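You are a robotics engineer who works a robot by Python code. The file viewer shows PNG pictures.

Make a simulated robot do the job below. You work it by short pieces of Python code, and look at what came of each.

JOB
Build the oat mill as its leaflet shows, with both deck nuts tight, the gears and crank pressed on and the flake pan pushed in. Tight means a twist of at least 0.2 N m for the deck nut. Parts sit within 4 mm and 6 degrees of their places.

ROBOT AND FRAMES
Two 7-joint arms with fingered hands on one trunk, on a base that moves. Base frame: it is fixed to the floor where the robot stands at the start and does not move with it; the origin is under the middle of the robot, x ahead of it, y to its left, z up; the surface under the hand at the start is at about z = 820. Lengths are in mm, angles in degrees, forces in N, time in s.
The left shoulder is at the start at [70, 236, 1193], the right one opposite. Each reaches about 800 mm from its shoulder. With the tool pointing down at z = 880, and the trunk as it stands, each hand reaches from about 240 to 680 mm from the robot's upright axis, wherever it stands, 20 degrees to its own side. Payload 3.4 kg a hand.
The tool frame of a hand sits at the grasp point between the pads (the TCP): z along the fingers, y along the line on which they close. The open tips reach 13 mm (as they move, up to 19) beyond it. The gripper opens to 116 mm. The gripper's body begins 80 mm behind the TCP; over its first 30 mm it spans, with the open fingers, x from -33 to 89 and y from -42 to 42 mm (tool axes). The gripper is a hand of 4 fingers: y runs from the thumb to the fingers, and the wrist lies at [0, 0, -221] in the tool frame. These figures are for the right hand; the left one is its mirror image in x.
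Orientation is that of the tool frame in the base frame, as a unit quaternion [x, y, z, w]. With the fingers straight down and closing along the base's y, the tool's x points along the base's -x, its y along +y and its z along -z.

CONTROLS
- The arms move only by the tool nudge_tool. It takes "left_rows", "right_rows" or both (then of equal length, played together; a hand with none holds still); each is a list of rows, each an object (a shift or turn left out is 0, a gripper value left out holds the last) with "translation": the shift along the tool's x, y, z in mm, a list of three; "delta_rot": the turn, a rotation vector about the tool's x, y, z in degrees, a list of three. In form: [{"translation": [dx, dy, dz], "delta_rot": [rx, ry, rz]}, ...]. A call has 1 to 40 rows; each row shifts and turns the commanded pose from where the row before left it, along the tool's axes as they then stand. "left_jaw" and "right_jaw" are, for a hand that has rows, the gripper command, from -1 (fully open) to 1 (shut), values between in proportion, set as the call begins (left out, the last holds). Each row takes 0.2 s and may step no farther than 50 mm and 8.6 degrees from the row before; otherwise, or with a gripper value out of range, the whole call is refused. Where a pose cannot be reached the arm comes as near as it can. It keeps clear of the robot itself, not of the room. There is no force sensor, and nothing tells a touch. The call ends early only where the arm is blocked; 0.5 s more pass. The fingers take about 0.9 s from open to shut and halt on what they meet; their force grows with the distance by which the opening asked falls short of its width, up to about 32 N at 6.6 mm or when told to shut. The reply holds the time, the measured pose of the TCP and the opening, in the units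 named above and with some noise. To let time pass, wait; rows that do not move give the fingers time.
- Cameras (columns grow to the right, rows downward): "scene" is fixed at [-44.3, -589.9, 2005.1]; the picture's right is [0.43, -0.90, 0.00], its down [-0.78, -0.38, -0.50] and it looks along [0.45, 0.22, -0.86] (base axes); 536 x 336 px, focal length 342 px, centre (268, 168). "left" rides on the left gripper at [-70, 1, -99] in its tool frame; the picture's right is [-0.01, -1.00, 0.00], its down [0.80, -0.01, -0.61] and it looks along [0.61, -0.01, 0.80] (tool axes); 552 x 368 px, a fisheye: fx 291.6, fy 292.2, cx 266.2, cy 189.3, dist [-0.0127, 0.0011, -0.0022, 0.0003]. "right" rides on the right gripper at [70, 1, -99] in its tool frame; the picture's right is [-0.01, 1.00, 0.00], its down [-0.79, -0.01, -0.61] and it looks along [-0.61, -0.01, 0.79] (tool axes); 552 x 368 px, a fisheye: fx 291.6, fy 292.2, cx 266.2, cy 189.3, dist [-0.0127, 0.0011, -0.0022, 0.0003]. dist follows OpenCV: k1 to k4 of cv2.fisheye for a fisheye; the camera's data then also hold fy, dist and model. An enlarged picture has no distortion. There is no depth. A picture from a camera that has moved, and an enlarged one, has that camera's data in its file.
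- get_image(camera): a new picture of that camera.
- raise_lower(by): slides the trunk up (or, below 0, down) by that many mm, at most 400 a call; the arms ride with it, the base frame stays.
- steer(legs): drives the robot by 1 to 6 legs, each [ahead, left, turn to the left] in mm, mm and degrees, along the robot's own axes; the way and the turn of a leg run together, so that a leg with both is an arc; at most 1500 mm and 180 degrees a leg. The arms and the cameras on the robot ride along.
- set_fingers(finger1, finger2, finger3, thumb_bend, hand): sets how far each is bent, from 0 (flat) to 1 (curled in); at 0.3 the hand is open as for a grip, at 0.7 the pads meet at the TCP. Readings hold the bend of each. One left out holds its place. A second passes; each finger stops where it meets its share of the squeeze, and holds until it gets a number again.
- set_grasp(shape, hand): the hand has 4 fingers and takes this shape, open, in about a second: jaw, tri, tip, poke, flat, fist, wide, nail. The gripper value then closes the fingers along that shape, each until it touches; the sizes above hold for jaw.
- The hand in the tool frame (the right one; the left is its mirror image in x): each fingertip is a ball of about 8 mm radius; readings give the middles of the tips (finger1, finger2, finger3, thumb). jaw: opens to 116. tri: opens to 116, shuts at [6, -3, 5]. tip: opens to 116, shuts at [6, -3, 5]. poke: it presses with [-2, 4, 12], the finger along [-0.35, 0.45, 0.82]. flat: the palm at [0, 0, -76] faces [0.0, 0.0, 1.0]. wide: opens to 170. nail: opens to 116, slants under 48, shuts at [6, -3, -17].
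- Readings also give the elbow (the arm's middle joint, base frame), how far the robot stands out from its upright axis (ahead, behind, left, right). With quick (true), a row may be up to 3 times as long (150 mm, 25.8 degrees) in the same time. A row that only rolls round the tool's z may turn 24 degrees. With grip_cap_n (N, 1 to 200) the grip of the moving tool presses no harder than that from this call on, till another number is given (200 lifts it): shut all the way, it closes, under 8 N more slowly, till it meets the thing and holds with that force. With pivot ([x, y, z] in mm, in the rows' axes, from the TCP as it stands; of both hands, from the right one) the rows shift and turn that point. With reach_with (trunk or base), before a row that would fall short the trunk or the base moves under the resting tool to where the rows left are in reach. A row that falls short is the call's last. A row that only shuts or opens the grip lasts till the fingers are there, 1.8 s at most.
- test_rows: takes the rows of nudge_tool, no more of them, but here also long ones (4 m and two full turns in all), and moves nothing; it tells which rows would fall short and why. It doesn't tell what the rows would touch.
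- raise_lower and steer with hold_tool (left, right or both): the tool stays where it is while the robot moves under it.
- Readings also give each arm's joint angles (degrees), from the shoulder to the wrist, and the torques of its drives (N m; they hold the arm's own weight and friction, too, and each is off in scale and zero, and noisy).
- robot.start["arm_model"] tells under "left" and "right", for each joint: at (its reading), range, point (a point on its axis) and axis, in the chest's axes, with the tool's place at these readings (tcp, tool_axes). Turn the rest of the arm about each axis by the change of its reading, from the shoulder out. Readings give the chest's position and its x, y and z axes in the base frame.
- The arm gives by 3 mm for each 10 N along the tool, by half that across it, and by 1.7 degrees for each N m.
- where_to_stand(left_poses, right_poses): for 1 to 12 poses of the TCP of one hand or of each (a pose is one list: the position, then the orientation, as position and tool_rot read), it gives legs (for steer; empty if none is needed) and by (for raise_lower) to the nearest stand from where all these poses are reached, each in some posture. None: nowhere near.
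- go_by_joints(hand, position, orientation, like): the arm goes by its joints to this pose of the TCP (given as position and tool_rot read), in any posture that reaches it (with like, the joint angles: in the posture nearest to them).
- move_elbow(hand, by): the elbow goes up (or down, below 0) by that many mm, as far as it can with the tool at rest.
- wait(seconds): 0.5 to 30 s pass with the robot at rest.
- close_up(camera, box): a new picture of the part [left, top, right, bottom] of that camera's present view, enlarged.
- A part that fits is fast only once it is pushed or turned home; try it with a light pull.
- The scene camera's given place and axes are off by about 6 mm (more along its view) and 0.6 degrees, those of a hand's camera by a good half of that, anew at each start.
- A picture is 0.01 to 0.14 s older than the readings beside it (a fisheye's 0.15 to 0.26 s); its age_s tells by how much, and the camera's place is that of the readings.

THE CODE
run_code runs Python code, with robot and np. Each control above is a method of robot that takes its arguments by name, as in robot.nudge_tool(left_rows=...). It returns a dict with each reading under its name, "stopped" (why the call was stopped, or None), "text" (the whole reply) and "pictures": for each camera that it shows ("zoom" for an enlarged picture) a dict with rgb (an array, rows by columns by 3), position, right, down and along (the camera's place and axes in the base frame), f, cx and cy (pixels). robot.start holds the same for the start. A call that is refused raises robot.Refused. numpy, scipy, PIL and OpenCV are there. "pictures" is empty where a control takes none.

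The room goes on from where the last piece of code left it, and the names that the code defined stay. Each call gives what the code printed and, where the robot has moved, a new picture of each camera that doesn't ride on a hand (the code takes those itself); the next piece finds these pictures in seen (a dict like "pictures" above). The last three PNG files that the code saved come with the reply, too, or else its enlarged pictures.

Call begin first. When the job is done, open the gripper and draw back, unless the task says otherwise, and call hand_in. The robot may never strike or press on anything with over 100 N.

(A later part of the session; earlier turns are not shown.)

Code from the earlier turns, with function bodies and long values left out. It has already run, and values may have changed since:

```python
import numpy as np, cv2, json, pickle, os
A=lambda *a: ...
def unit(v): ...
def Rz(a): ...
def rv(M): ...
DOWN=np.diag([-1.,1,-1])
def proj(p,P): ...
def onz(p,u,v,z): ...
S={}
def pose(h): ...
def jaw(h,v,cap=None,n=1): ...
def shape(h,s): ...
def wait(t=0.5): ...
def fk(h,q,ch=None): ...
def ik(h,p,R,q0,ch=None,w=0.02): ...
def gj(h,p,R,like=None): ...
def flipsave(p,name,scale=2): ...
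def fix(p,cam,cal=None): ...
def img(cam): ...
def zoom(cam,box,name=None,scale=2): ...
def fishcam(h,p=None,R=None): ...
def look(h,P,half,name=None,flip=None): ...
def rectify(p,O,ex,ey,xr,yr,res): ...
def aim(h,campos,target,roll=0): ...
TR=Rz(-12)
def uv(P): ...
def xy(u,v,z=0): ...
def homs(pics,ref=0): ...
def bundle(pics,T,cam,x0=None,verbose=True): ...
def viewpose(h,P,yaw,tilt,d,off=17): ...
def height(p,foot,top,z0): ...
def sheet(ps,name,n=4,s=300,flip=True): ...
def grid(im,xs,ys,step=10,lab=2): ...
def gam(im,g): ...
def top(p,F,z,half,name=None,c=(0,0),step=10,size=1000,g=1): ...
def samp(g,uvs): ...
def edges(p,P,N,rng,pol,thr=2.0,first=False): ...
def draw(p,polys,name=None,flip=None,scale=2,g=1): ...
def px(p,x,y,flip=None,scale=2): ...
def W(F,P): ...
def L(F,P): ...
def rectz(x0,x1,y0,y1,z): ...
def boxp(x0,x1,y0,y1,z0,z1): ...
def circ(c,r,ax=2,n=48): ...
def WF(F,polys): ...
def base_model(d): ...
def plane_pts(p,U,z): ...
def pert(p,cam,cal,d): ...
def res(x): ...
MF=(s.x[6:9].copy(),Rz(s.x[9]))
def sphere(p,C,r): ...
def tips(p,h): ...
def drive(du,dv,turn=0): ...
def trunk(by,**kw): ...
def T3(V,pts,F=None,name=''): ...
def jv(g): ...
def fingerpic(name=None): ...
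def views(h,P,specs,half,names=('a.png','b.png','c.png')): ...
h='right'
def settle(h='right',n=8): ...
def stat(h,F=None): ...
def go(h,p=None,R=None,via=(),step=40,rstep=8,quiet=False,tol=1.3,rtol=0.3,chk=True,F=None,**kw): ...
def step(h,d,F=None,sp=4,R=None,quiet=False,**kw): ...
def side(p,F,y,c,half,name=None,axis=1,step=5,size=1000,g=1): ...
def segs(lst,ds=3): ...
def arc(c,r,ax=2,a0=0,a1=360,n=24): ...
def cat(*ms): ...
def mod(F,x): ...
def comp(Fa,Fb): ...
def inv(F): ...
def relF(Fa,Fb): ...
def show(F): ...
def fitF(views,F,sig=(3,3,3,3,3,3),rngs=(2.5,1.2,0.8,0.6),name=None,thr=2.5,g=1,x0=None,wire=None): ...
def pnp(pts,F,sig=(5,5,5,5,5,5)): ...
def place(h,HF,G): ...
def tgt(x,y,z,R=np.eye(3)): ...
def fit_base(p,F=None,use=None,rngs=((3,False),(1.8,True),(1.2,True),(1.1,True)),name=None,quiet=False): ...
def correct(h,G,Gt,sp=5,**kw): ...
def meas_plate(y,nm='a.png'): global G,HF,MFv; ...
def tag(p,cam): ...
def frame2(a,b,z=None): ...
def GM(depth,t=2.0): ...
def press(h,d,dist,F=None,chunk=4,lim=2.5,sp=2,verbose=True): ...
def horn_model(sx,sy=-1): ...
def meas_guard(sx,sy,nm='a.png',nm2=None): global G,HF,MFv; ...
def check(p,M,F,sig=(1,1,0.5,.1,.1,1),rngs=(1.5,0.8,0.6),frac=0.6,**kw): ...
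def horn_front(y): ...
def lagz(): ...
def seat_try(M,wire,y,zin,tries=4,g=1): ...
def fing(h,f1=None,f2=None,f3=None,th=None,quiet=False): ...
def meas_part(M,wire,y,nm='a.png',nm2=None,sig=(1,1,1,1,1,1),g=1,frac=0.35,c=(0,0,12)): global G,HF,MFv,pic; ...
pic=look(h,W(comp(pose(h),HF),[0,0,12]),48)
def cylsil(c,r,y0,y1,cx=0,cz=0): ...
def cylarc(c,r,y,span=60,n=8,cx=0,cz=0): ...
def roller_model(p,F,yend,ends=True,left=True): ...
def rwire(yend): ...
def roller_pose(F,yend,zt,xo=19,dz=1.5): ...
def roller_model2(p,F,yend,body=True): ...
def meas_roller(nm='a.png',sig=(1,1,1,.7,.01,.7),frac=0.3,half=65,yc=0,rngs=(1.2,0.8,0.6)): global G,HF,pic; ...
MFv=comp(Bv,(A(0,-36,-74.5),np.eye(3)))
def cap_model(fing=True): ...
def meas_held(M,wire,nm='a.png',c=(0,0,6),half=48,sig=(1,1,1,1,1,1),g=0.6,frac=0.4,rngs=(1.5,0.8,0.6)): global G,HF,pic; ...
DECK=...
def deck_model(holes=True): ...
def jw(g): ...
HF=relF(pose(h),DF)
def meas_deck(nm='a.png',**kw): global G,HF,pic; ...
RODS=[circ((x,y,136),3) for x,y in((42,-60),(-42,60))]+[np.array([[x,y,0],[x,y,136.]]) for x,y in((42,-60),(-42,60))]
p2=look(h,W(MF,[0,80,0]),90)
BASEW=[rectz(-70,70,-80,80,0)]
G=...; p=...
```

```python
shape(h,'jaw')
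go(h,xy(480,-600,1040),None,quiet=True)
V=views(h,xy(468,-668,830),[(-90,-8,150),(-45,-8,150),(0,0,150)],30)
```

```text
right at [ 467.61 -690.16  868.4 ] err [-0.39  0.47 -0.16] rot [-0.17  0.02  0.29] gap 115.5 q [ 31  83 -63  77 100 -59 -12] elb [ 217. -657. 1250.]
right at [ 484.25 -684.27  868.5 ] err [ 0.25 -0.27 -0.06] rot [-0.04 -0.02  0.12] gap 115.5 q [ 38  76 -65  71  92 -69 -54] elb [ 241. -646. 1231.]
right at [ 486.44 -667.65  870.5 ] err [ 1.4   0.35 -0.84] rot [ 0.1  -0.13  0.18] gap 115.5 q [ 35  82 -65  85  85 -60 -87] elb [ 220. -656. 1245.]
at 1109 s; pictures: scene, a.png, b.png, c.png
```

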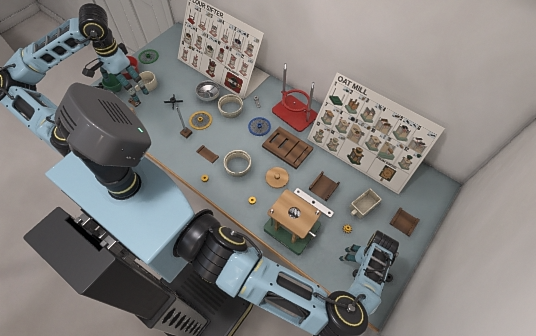

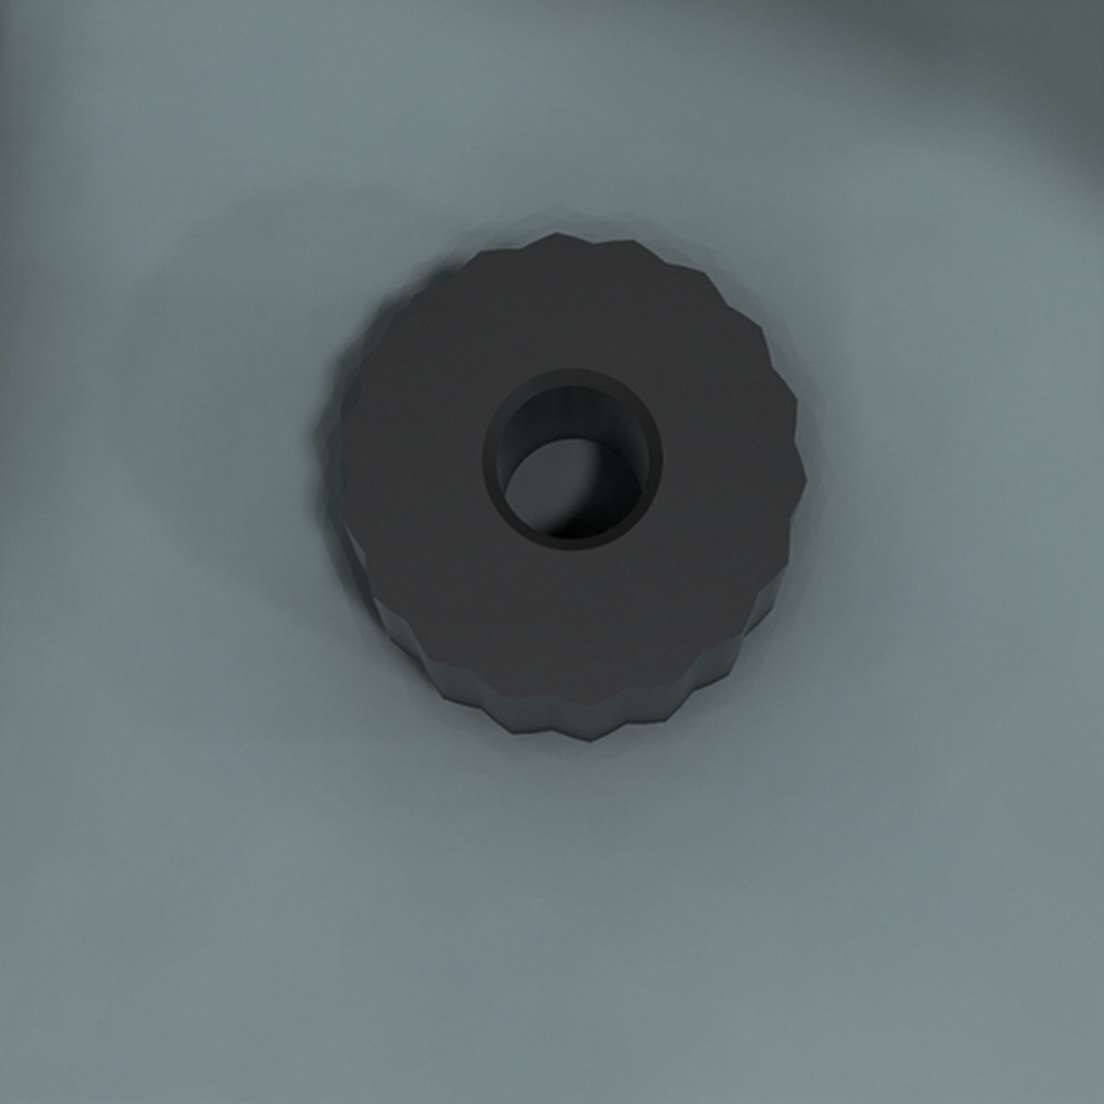

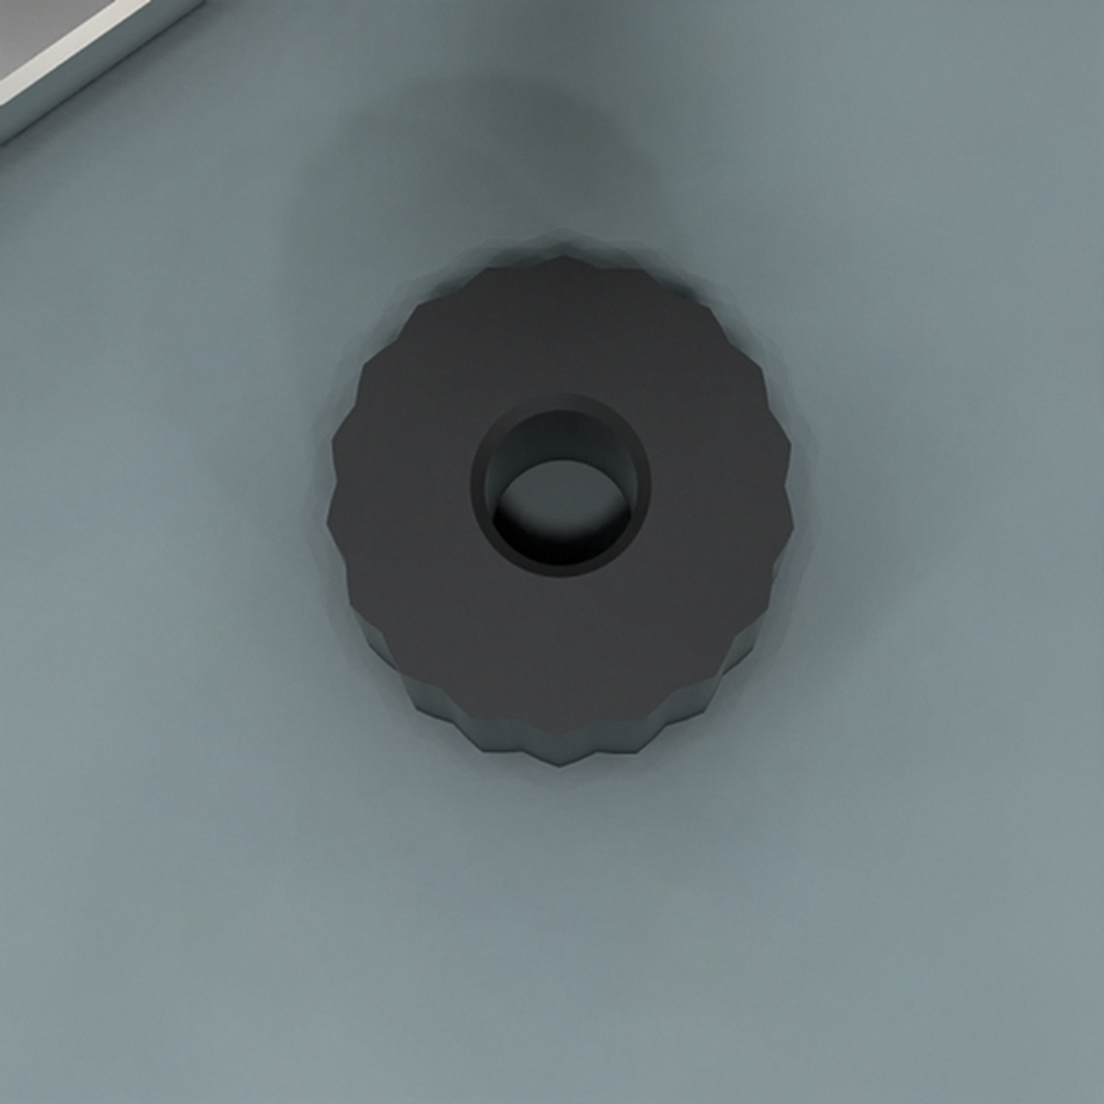

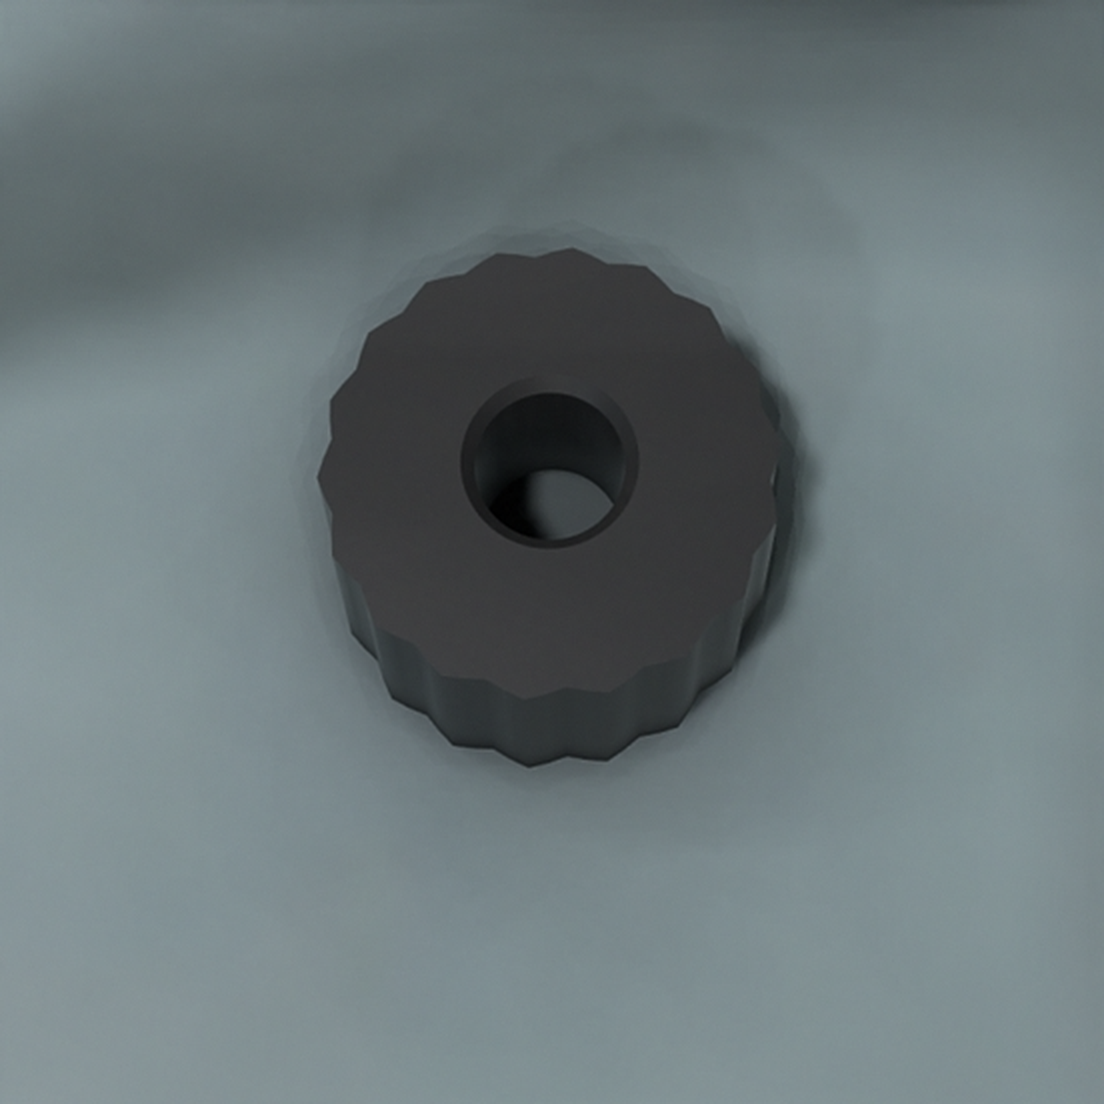

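```python
c=T3(V,{0:(573,459),1:(561,485),2:(550,461)},name='nut top centre')
NF=(c.copy(),TR)
for i,q in [(1,(793,523)),(1,(328,522)),(1,(563,255)),(1,(784,485)),(1,(651,485)),(1,(637,485))]:
    print(np.linalg.norm(onz(*px(V[i],*q),c[2])-c))
side(V[2],NF,-13,(0,-7),16,'a.png',axis=0,step=1,g=0.5)
top(V[1],NF,0,16,'b.png',step=1,g=0.5);
```

```text
nut top centre [ 467.82 -667.74  836.11] res [0.55 0.97 0.42]
13.360086543105908
13.27800949405021
12.315640142473493
12.62249182269834
5.199668929172978
4.429634201936022
at 1109 s; pictures: a.png, b.png
```

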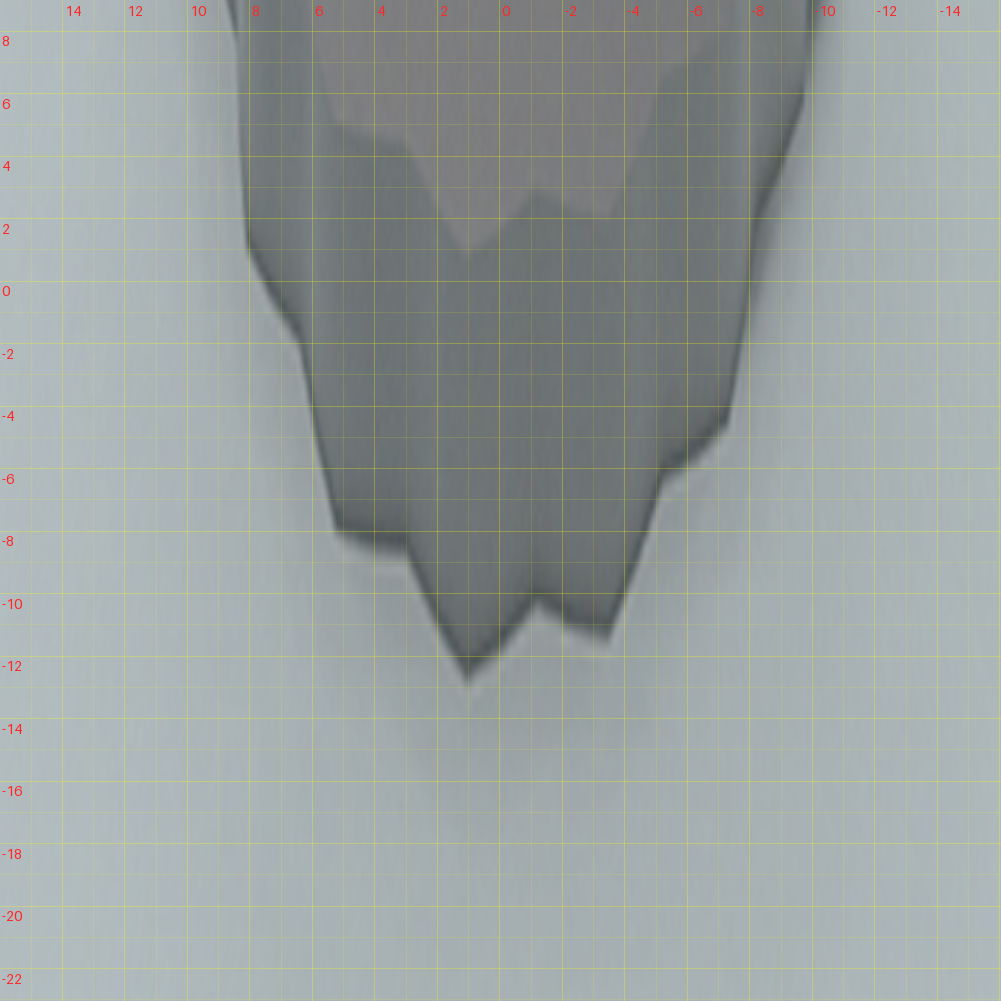

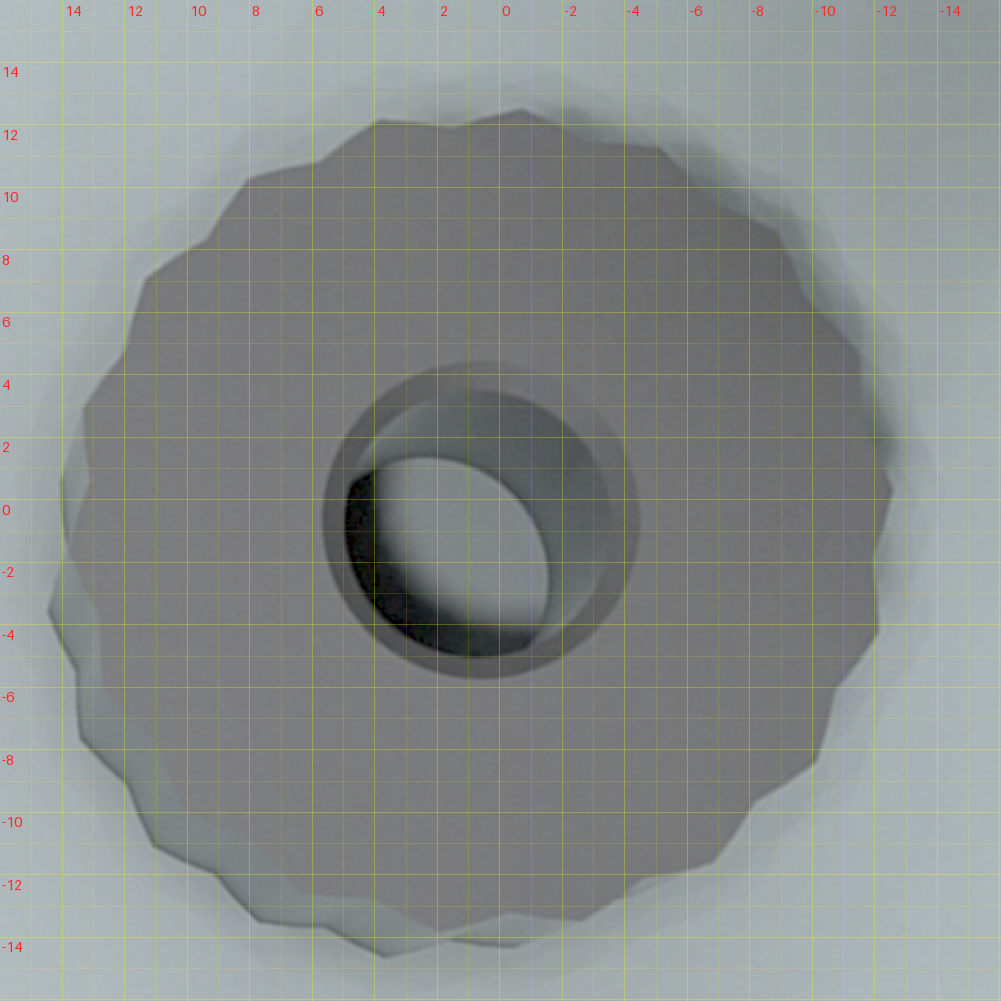

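```python
NUT=[circ((0,0,0),13),circ((0,0,-14),13),circ((0,0,0),5.1)]
def nut_model(p,F,span=40):
    c=L(F,p['position']); a=np.degrees(np.arctan2(c[1],c[0]))
    return cat(arc((0,0,0),12.9,2,a+180-span,a+180+span,20),arc((0,0,-14),12.9,2,a-span,a+span,20),arc((0,0,0),12.9,2,a-span,a+span,20),arc((0,0,-0.8),4.3,2,a+120,a+240,14),arc((0,0,-0.3),4.7,2,a-50,a+50,10),
               arc((0,0,0),12.9,2,a+75,a+105,6),arc((0,0,0),12.9,2,a-105,a-75,6))
NF=(A(c[0],c[1],834.5),TR)
jaw(h,jv(44))
go(h,W(NF,[0,0,25]),TR@DOWN)
go(h,W(NF,[0,0,-0.5]),TR@DOWN,step=8,tol=0.8)
p=look(h,W(NF,[0,0,-5]),40)
NF=check(p,nut_model(p,NF),NF,sig=(1,1,1,.1,.1,.01),rngs=(1.8,1,0.6),name='a.png',wire=NUT,g=0.6,frac=0.5); print(show(relF(p['tool'],NF)),uv(NF[0]))
```

```text
right gap 42.9 tips [[19.2, 28.7, 4.3], [-18.7, 29.3, 4.5], [-19.3, -28.9, 3.9], [18.6, -29.4, 5.2]]
right at [ 466.98 -667.49  860.7 ] err [-0.83  0.24  1.2 ] rot [-0.18  0.48 -0.29] gap 43.7 q [ 32  83 -66  87  85 -57 -85] elb [ 214. -656. 1251.]
right at [ 467.72 -666.62  834.1 ] err [-0.1   1.11  0.1 ] rot [0.24 0.09 0.18] gap 43.8 q [ 31  80 -67  83  84 -54 -87] elb [ 222. -654. 1238.]
fit [-0.56  0.29  0.7   0.   -0.01  0.  ] sd [0.17 0.06 0.26 0.1  0.1  0.01] inl 96 / 96
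[ 0.91 -0.55 -0.99] [ -0.34 179.93   0.29] [ 467.26 -667.45  835.2 ]
at 1117 s; pictures: scene, a.png
```

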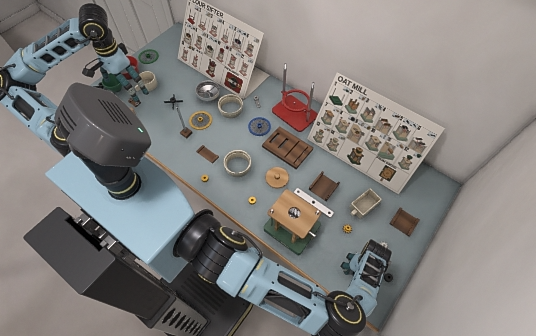

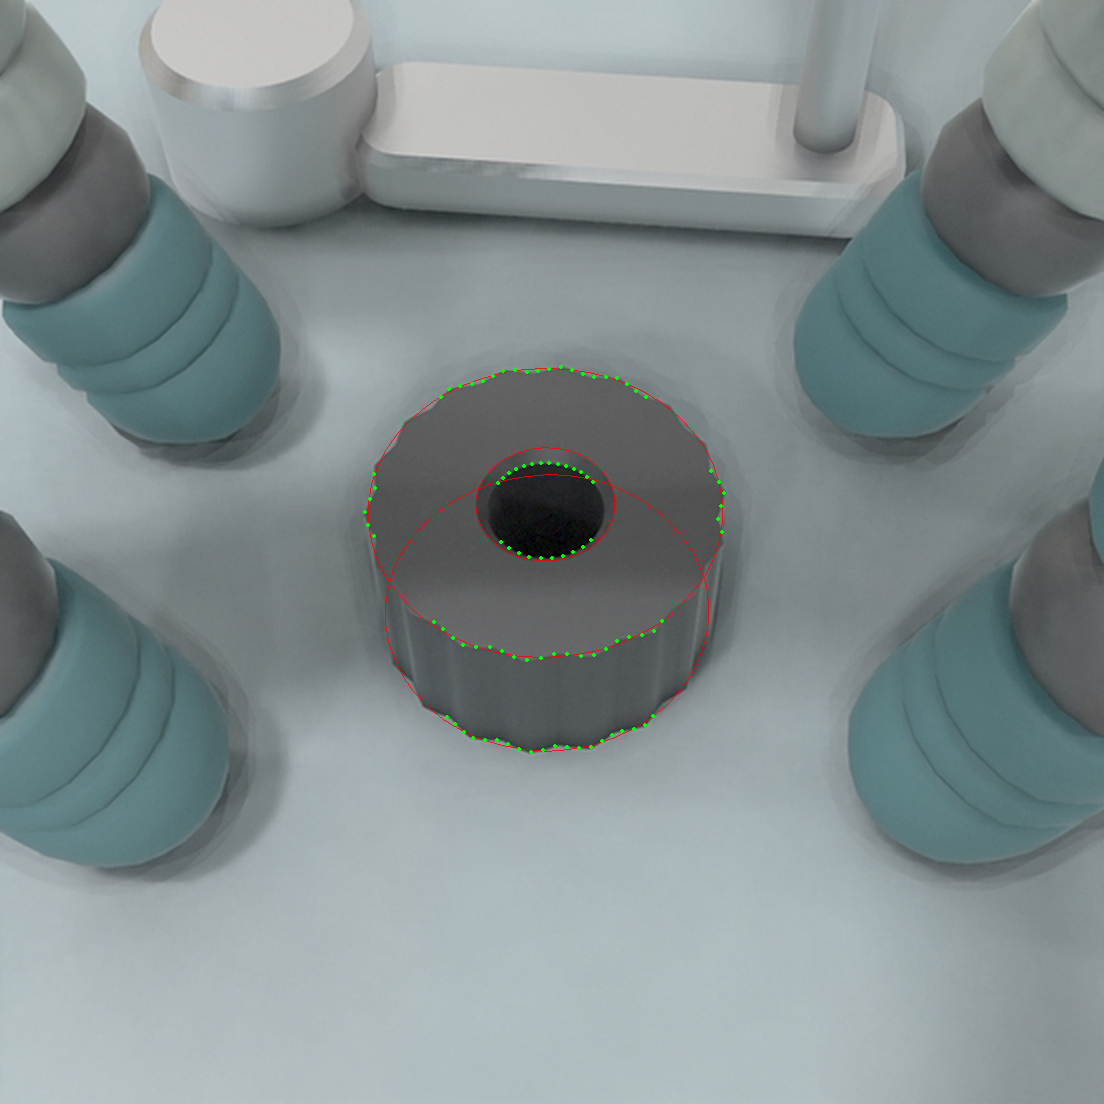

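```python
jaw(h,1); wait(0.7); print(S['right_fingertips'],S['right_finger_gap'])
p=look(h,W(NF,[0,0,-5]),40); draw(p,WF(NF,NUT),'a.png',g=0.6)
step(h,[0,0,8],sp=2)
p=look(h,W(NF,[0,0,0]),40); draw(p,(WF(NF,NUT),WF((NF[0]+A(0,0,8),NF[1]),NUT)),'b.png',g=0.6); print(S['right_fingertips'])
```

```text
right gap 0.1 tips [[19.0, 8.3, 5.2], [-19.3, 8.4, 5.5], [-19.0, -6.9, 4.9], [18.4, -6.4, 4.2]]
[[19.6, 4.2, 2.7], [-19.2, 4.5, 3.8], [-19.1, -2.1, 2.7], [18.9, -2.5, 1.8]] 0.1
right at [ 468.32 -667.52  841.7 ] err [ 0.5   0.22 -0.3 ] rot [0.22 0.14 0.18] gap 0.1
[[19.6, 4.2, 2.7], [-19.0, 4.1, 1.8], [-19.1, -2.1, 2.7], [18.9, -2.5, 1.8]]
at 1122 s; pictures: scene, a.png, b.png
```

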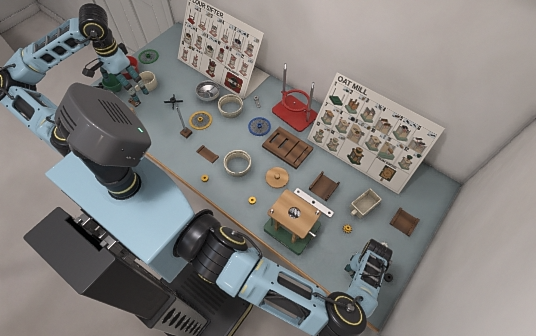

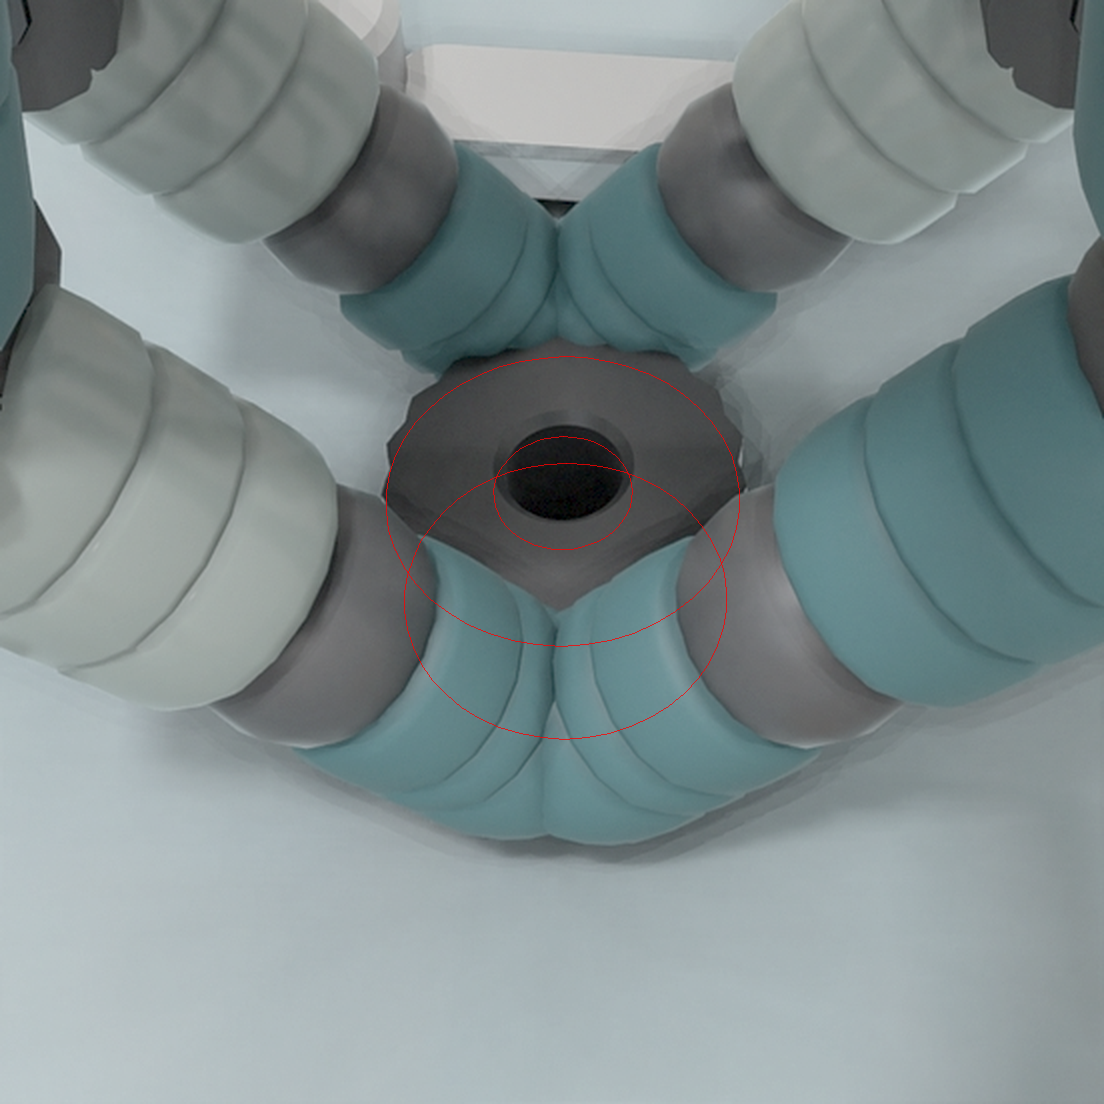

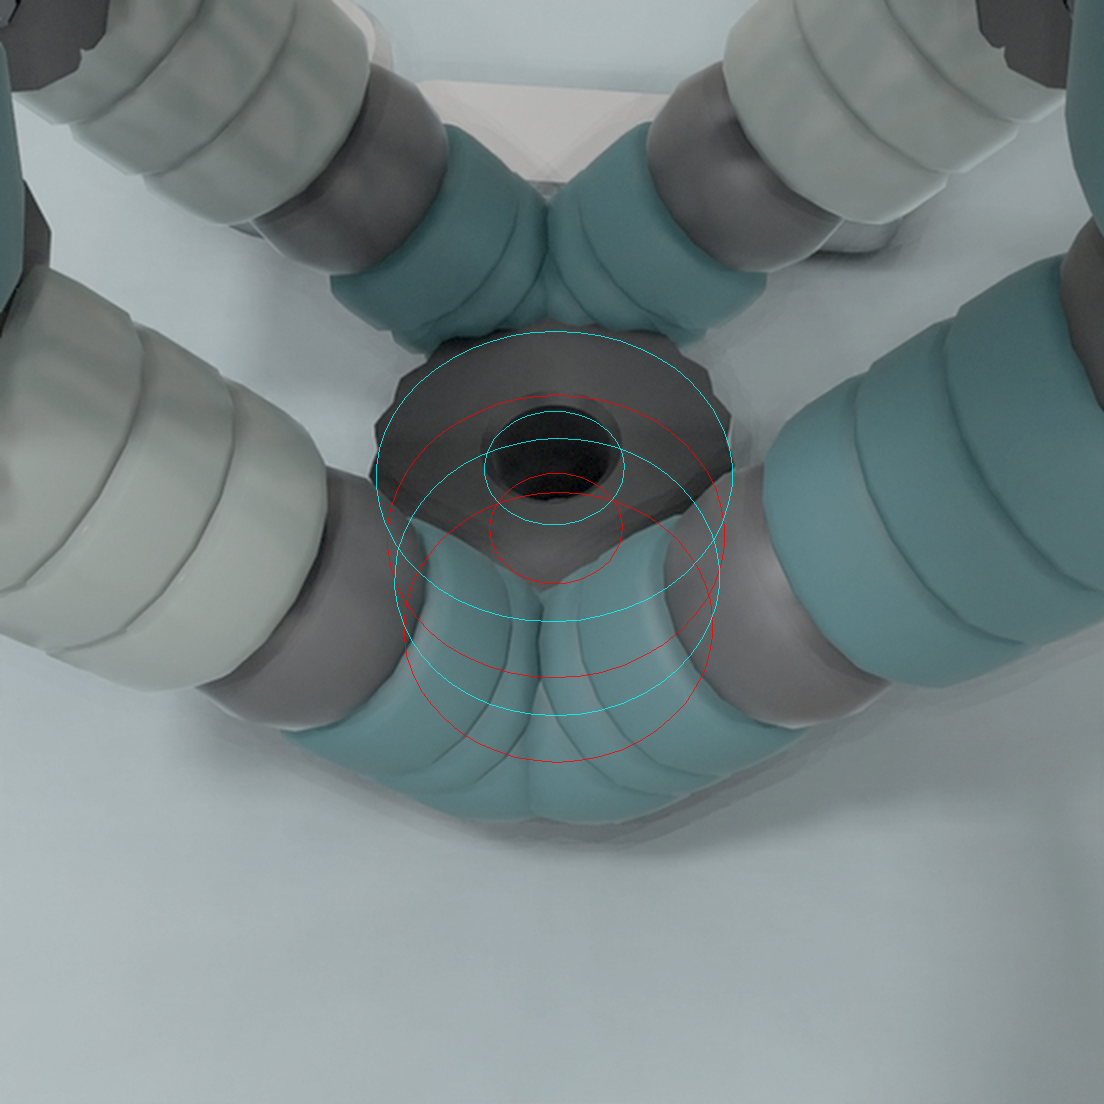

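```python
def nut_model_held(p,F):
    c=L(F,p['position']); a=np.degrees(np.arctan2(c[1],c[0]))
    return cat(arc((0,0,-0.8),4.3,2,a+120,a+240,16),arc((0,0,-0.3),4.7,2,a-50,a+50,12),arc((0,0,0),12.9,2,a+90,a+135,14),arc((0,0,0),12.9,2,a-135,a-90,14))
HF=(A(0,0.7,-3),DOWN)
def meas_nut(nm='a.png',sig=(1,1,1,.5,.5,.01),half=36,rngs=(1.5,0.8,0.6),frac=0.5):
    global G,HF,pic
    pic=look(h,W(comp(pose(h),HF),[0,0,-5]),half); F0=comp(pic['tool'],HF)
    G=check(pic,nut_model_held(pic,F0),F0,sig=sig,rngs=rngs,name=nm,wire=NUT,frac=frac,g=0.6); HF=relF(pic['tool'],G)
    print('t',S['clock'],'in tool',HF[0],rv(DOWN@HF[1]),'mill',L(MF,G[0]))
meas_nut()
print(S["right joints allow a turn about the tool's z of"])
ROD=A(42,-60,0)
for yw in (100,110,120,130):
    q,r=ik(h,W(MF,ROD+[0,0,150]),MF[1]@Rz(yw)@DOWN,A(55,70,-70,115,80,-85,-40-yw)); print(yw,q.round(),round(r,2))
p0=pose(h)[0]
go(h,W(MF,ROD+[0,0,175]),MF[1]@DOWN,via=[(A(p0[0],p0[1],1030),None)],step=25,F=MF)
meas_nut('b.png')
```

```text
fit [-0.21 -0.44 -0.   -0.25  0.06 -0.  ] sd [0.33 0.07 0.41 0.47 0.46 0.01] inl 55 / 56
t 1121.6 in tool [ 0.21  0.26 -3.  ] [-0.25  0.06 -0.  ] mill [  -2.86 -267.41   -4.88]
[250.0, -80.0]
100 [  58.   73.  -68.  116.   78.  -86. -148.] 0.0
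110 [  58.   73.  -68.  116.   78.  -86. -158.] 0.0
120 [  58.   73.  -68.  116.   78.  -86. -168.] 0.0
130 [ 124.   65. -143.  118.   90.  -65. -171.] 9.47
right at [ 42.68 -60.72 175.21] err [ 0.68 -0.72  0.21] rot [-0.13 -0.1   0.25] gap 0.1 q [ 51  72 -55 118  78 -93 -48] elb [ 265. -643. 1239.]
fit [-0.08  0.03  0.08 -0.27 -0.    0.  ] sd [0.34 0.07 0.42 0.47 0.47 0.01] inl 53 / 56
t 1128.3 in tool [ 0.29  0.29 -3.08] [-0.52  0.06  0.  ] mill [ 42.52 -59.63 178.13]
at 1128 s; pictures: scene, a.png, b.png
```

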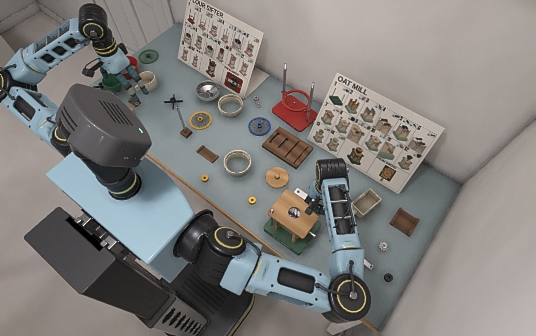

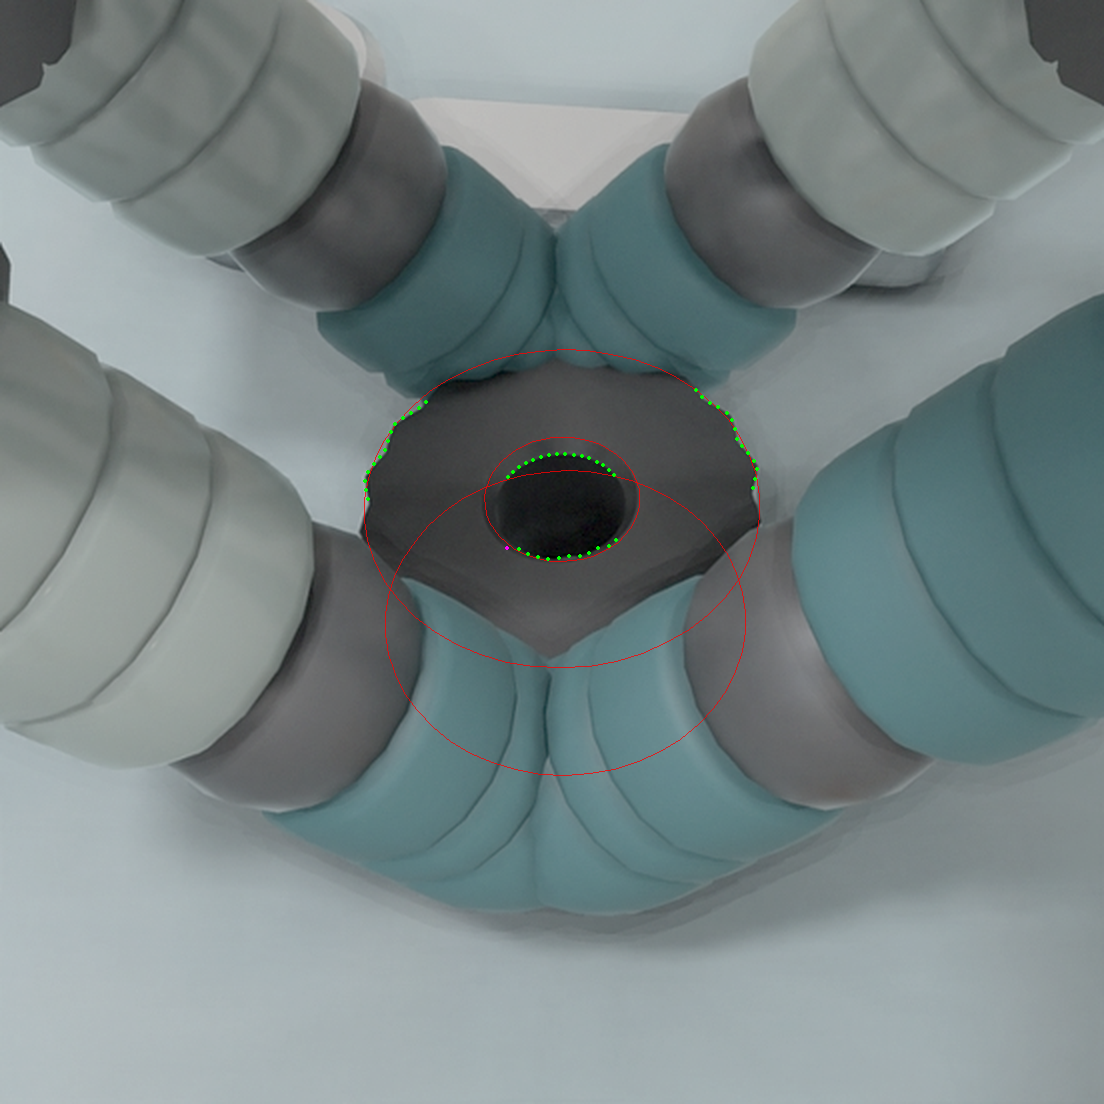

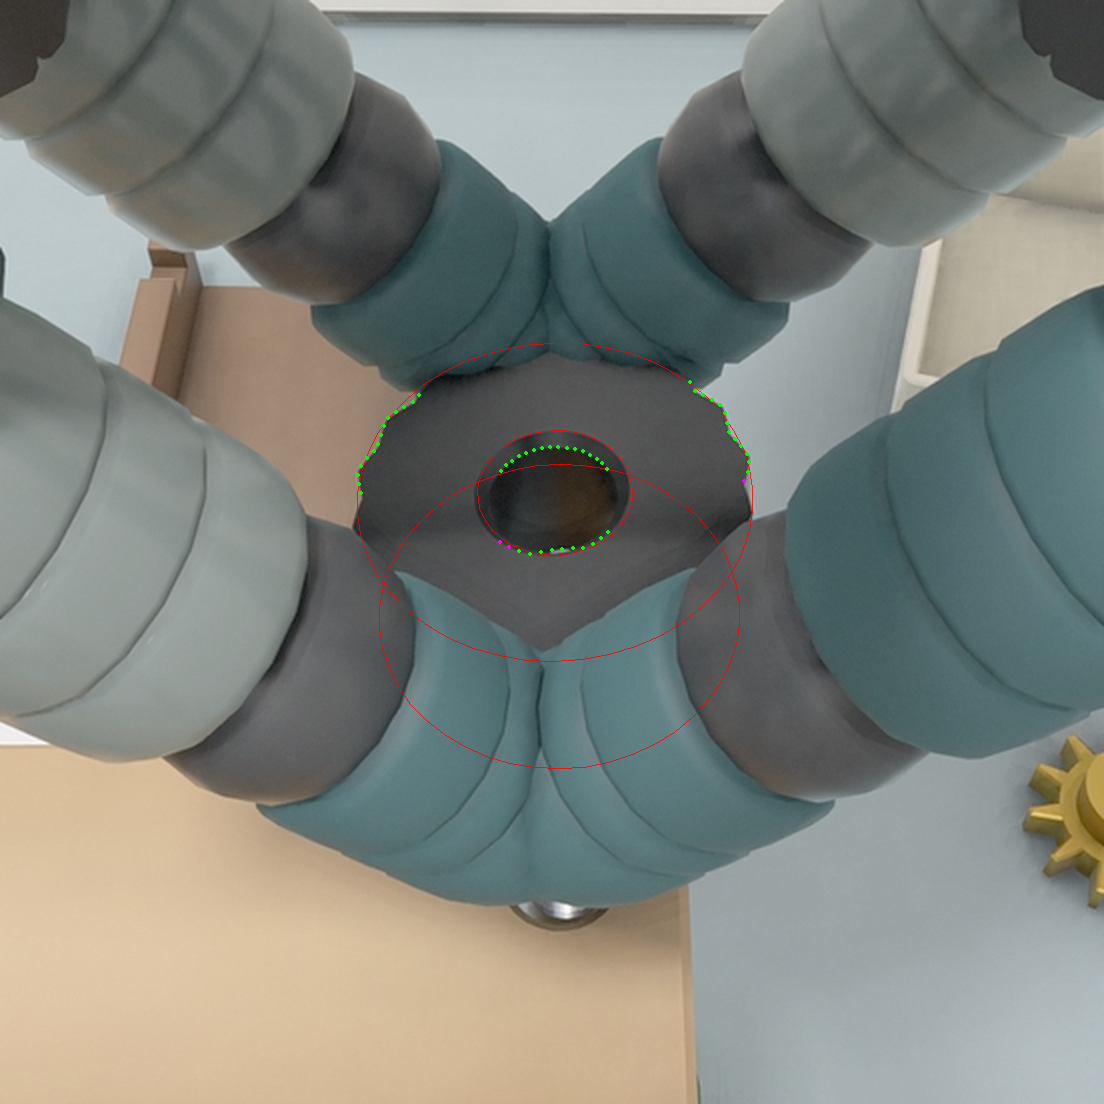

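```python
YW=110
pp,R=place(h,(HF[0],DOWN),tgt(42,-60,155,Rz(YW)))
go(h,pp,R,F=MF,tol=0.8)
meas_nut()
def deck_top_model():
    l=[((-46,s*71.9,-0.9),(46,s*71.9,-0.9)) for s in(-1,1)]+[((s*55.9,-62,-0.9),(s*55.9,62,-0.9)) for s in(-1,1)]
    return cat(segs(l,3),arc((0,0,-1),19.5,2,0,360,36))
def unoccluded(p,F,M,rad=11.5):
    """drop model points hidden behind the fingers"""
    P,T=M; Pw=W(F,P); Tl=p['tool']; c=L(Tl,p['position']); Q=L(Tl,Pw); keep=np.ones(len(P),bool)
    for tip in S[p['cam']+'_fingertips']:
        tip=np.array(tip); s=np.sign(tip[1]) if abs(tip[1])>1 else 1; base=A(tip[0],24*s,-86); m=(tip+base)/2; d=tip-base; ln=np.linalg.norm(d)
        n=unit(np.cross(d,[1,0,0])); n*=np.sign(n[1]*s); K=m+n*np.sqrt(max(50.5**2-ln**2/4,0))
        for a,b in((base,K),(K,tip)):
            for t in np.linspace(0,1,10):
                X=a+(b-a)*t; D=Q-c; u=((X-c)@D.T/(D*D).sum(1)).clip(0,1); keep&=np.linalg.norm(c+D*u[:,None]-X,axis=1)>rad+2
    U=proj(p,Pw); H_,W_=p['rgb'].shape[:2]; keep&=(U[:,0]>8)&(U[:,0]<W_-8)&(U[:,1]>8)&(U[:,1]<H_-8)
    return P[keep],T[keep]
DT=deck_top_model()
def meas_mill(nm=None,P=(20,-30,118),half=120):
    global MFv
    p=look(h,W(MF,P),half); F0=tgt(0,0,118)
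    Dv=fitF([(p,unoccluded(p,F0,DT))],F0,sig=(1.5,1.5,0.4,.05,.05,.5),rngs=(2,1.2,0.8,0.6),name=nm,wire=DECK)
    MFv=comp(Dv,(A(0,0,-118),np.eye(3))); return p
p=meas_mill('b.png'); G=comp(p['tool'],HF); print(L(MFv,G[0]),L(MF,G[0]))
```

```text
right at [ 41.82 -60.49 152.91] err [-0.36 -0.86  1.  ] rot [-0.25  0.06  0.22] gap 0.1 q [  50   72  -58  117   76  -89 -158] elb [ 268. -643. 1236.]
fit [ 0.14  0.02 -0.14 -0.25  0.09  0.  ] sd [0.34 0.07 0.42 0.47 0.47 0.01] inl 53 / 56
t 1133.4 in tool [ 0.15  0.32 -2.94] [-0.76  0.16 -0.  ] mill [ 41.9  -61.12 156.06]
fit [-1.5   1.38  0.25  0.    0.    0.06] sd [0.47 0.54 0.36 0.05 0.05 0.19] inl 28 / 28
[ 43.33 -62.54 155.81] [ 41.9  -61.12 156.06]
at 1133 s; pictures: scene, a.png, b.png
```

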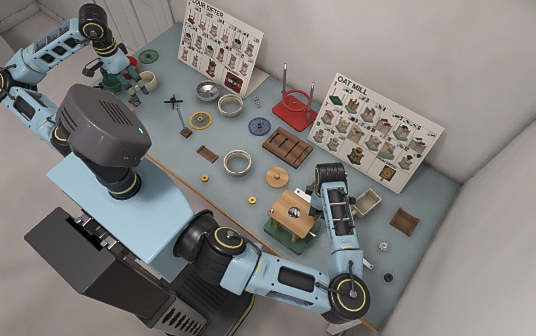

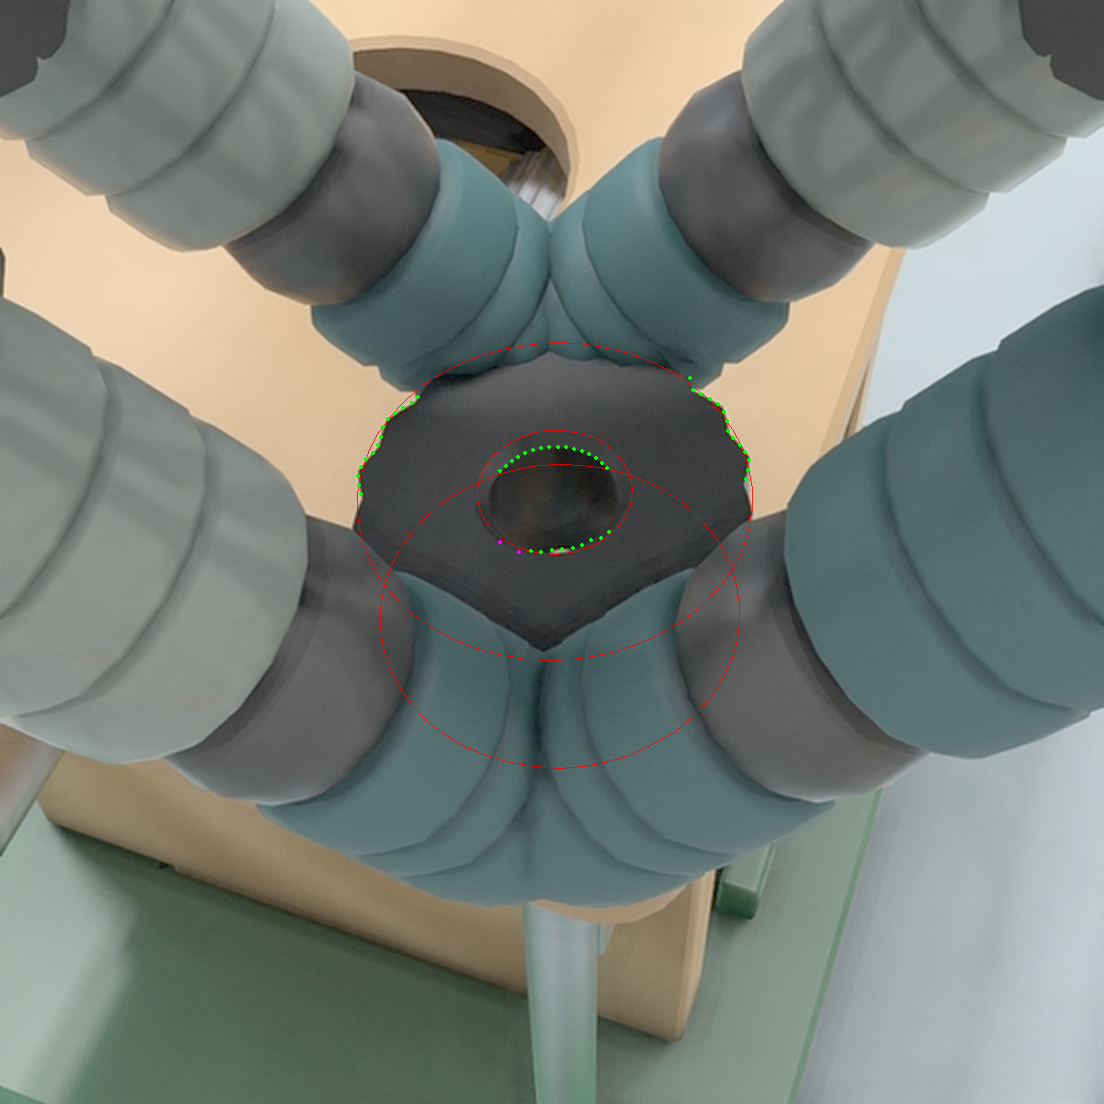

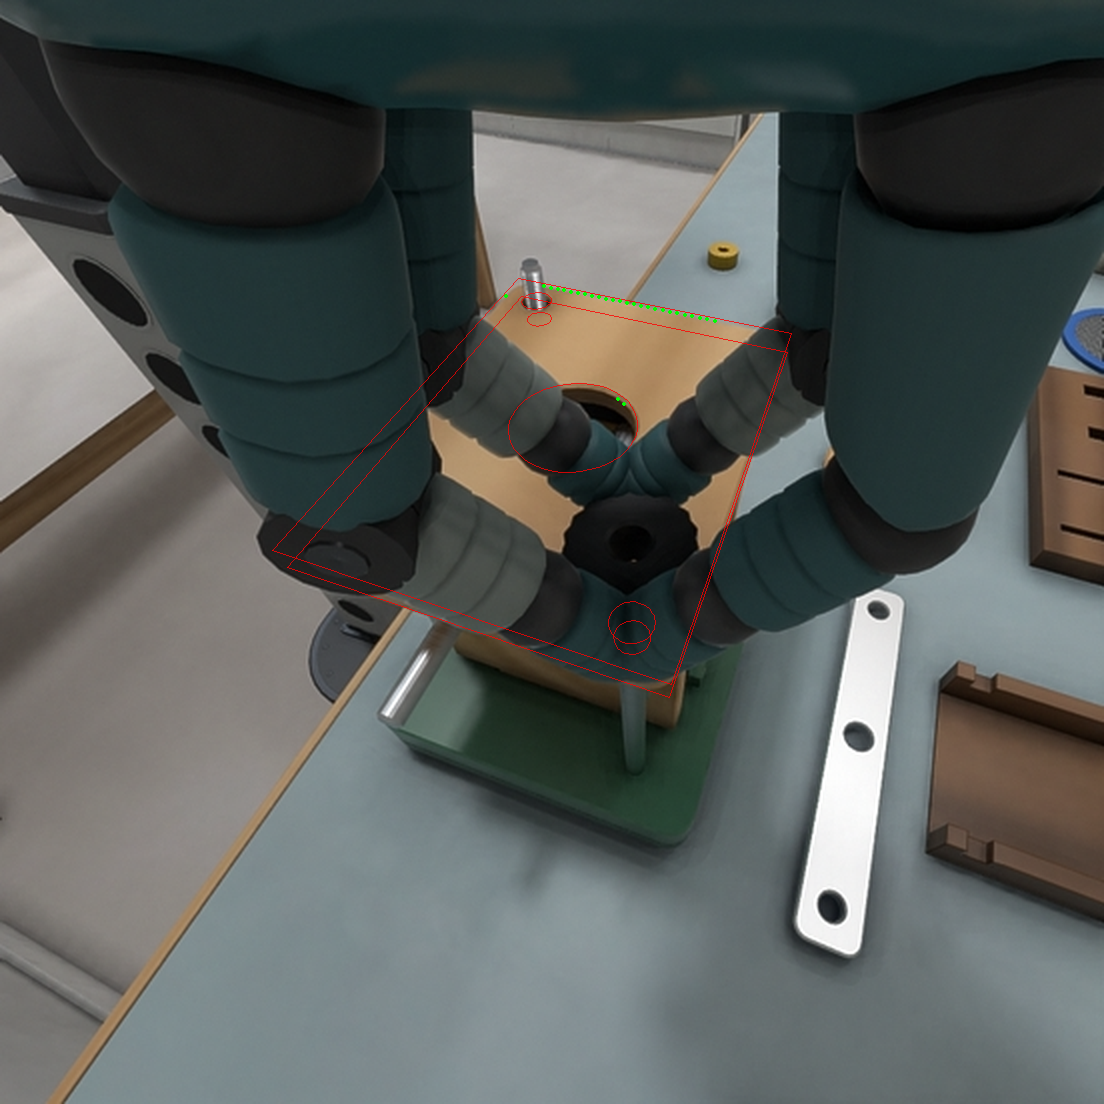

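```python
def rodwire(x,y): return [circ((x,y,z),r) for z,r in((0,4),(118,4),(135,4),(136,3))]+[np.array([[x,y,0],[x,y,136.]])]
p=look(h,W(MF,[42,-60,60]),45); draw(p,WF(MF,rodwire(42,-60))+WF(MF,BASEW),'a.png')
p=look(h,W(MF,[-42,60,128]),30); draw(p,WF(MF,rodwire(-42,60))+WF(tgt(0,0,118),DECK),'b.png')
look('scene',W(MF,[42,-60,135]),40,'c.png');
```

```text
at 1133 s; pictures: a.png, b.png, c.png
```

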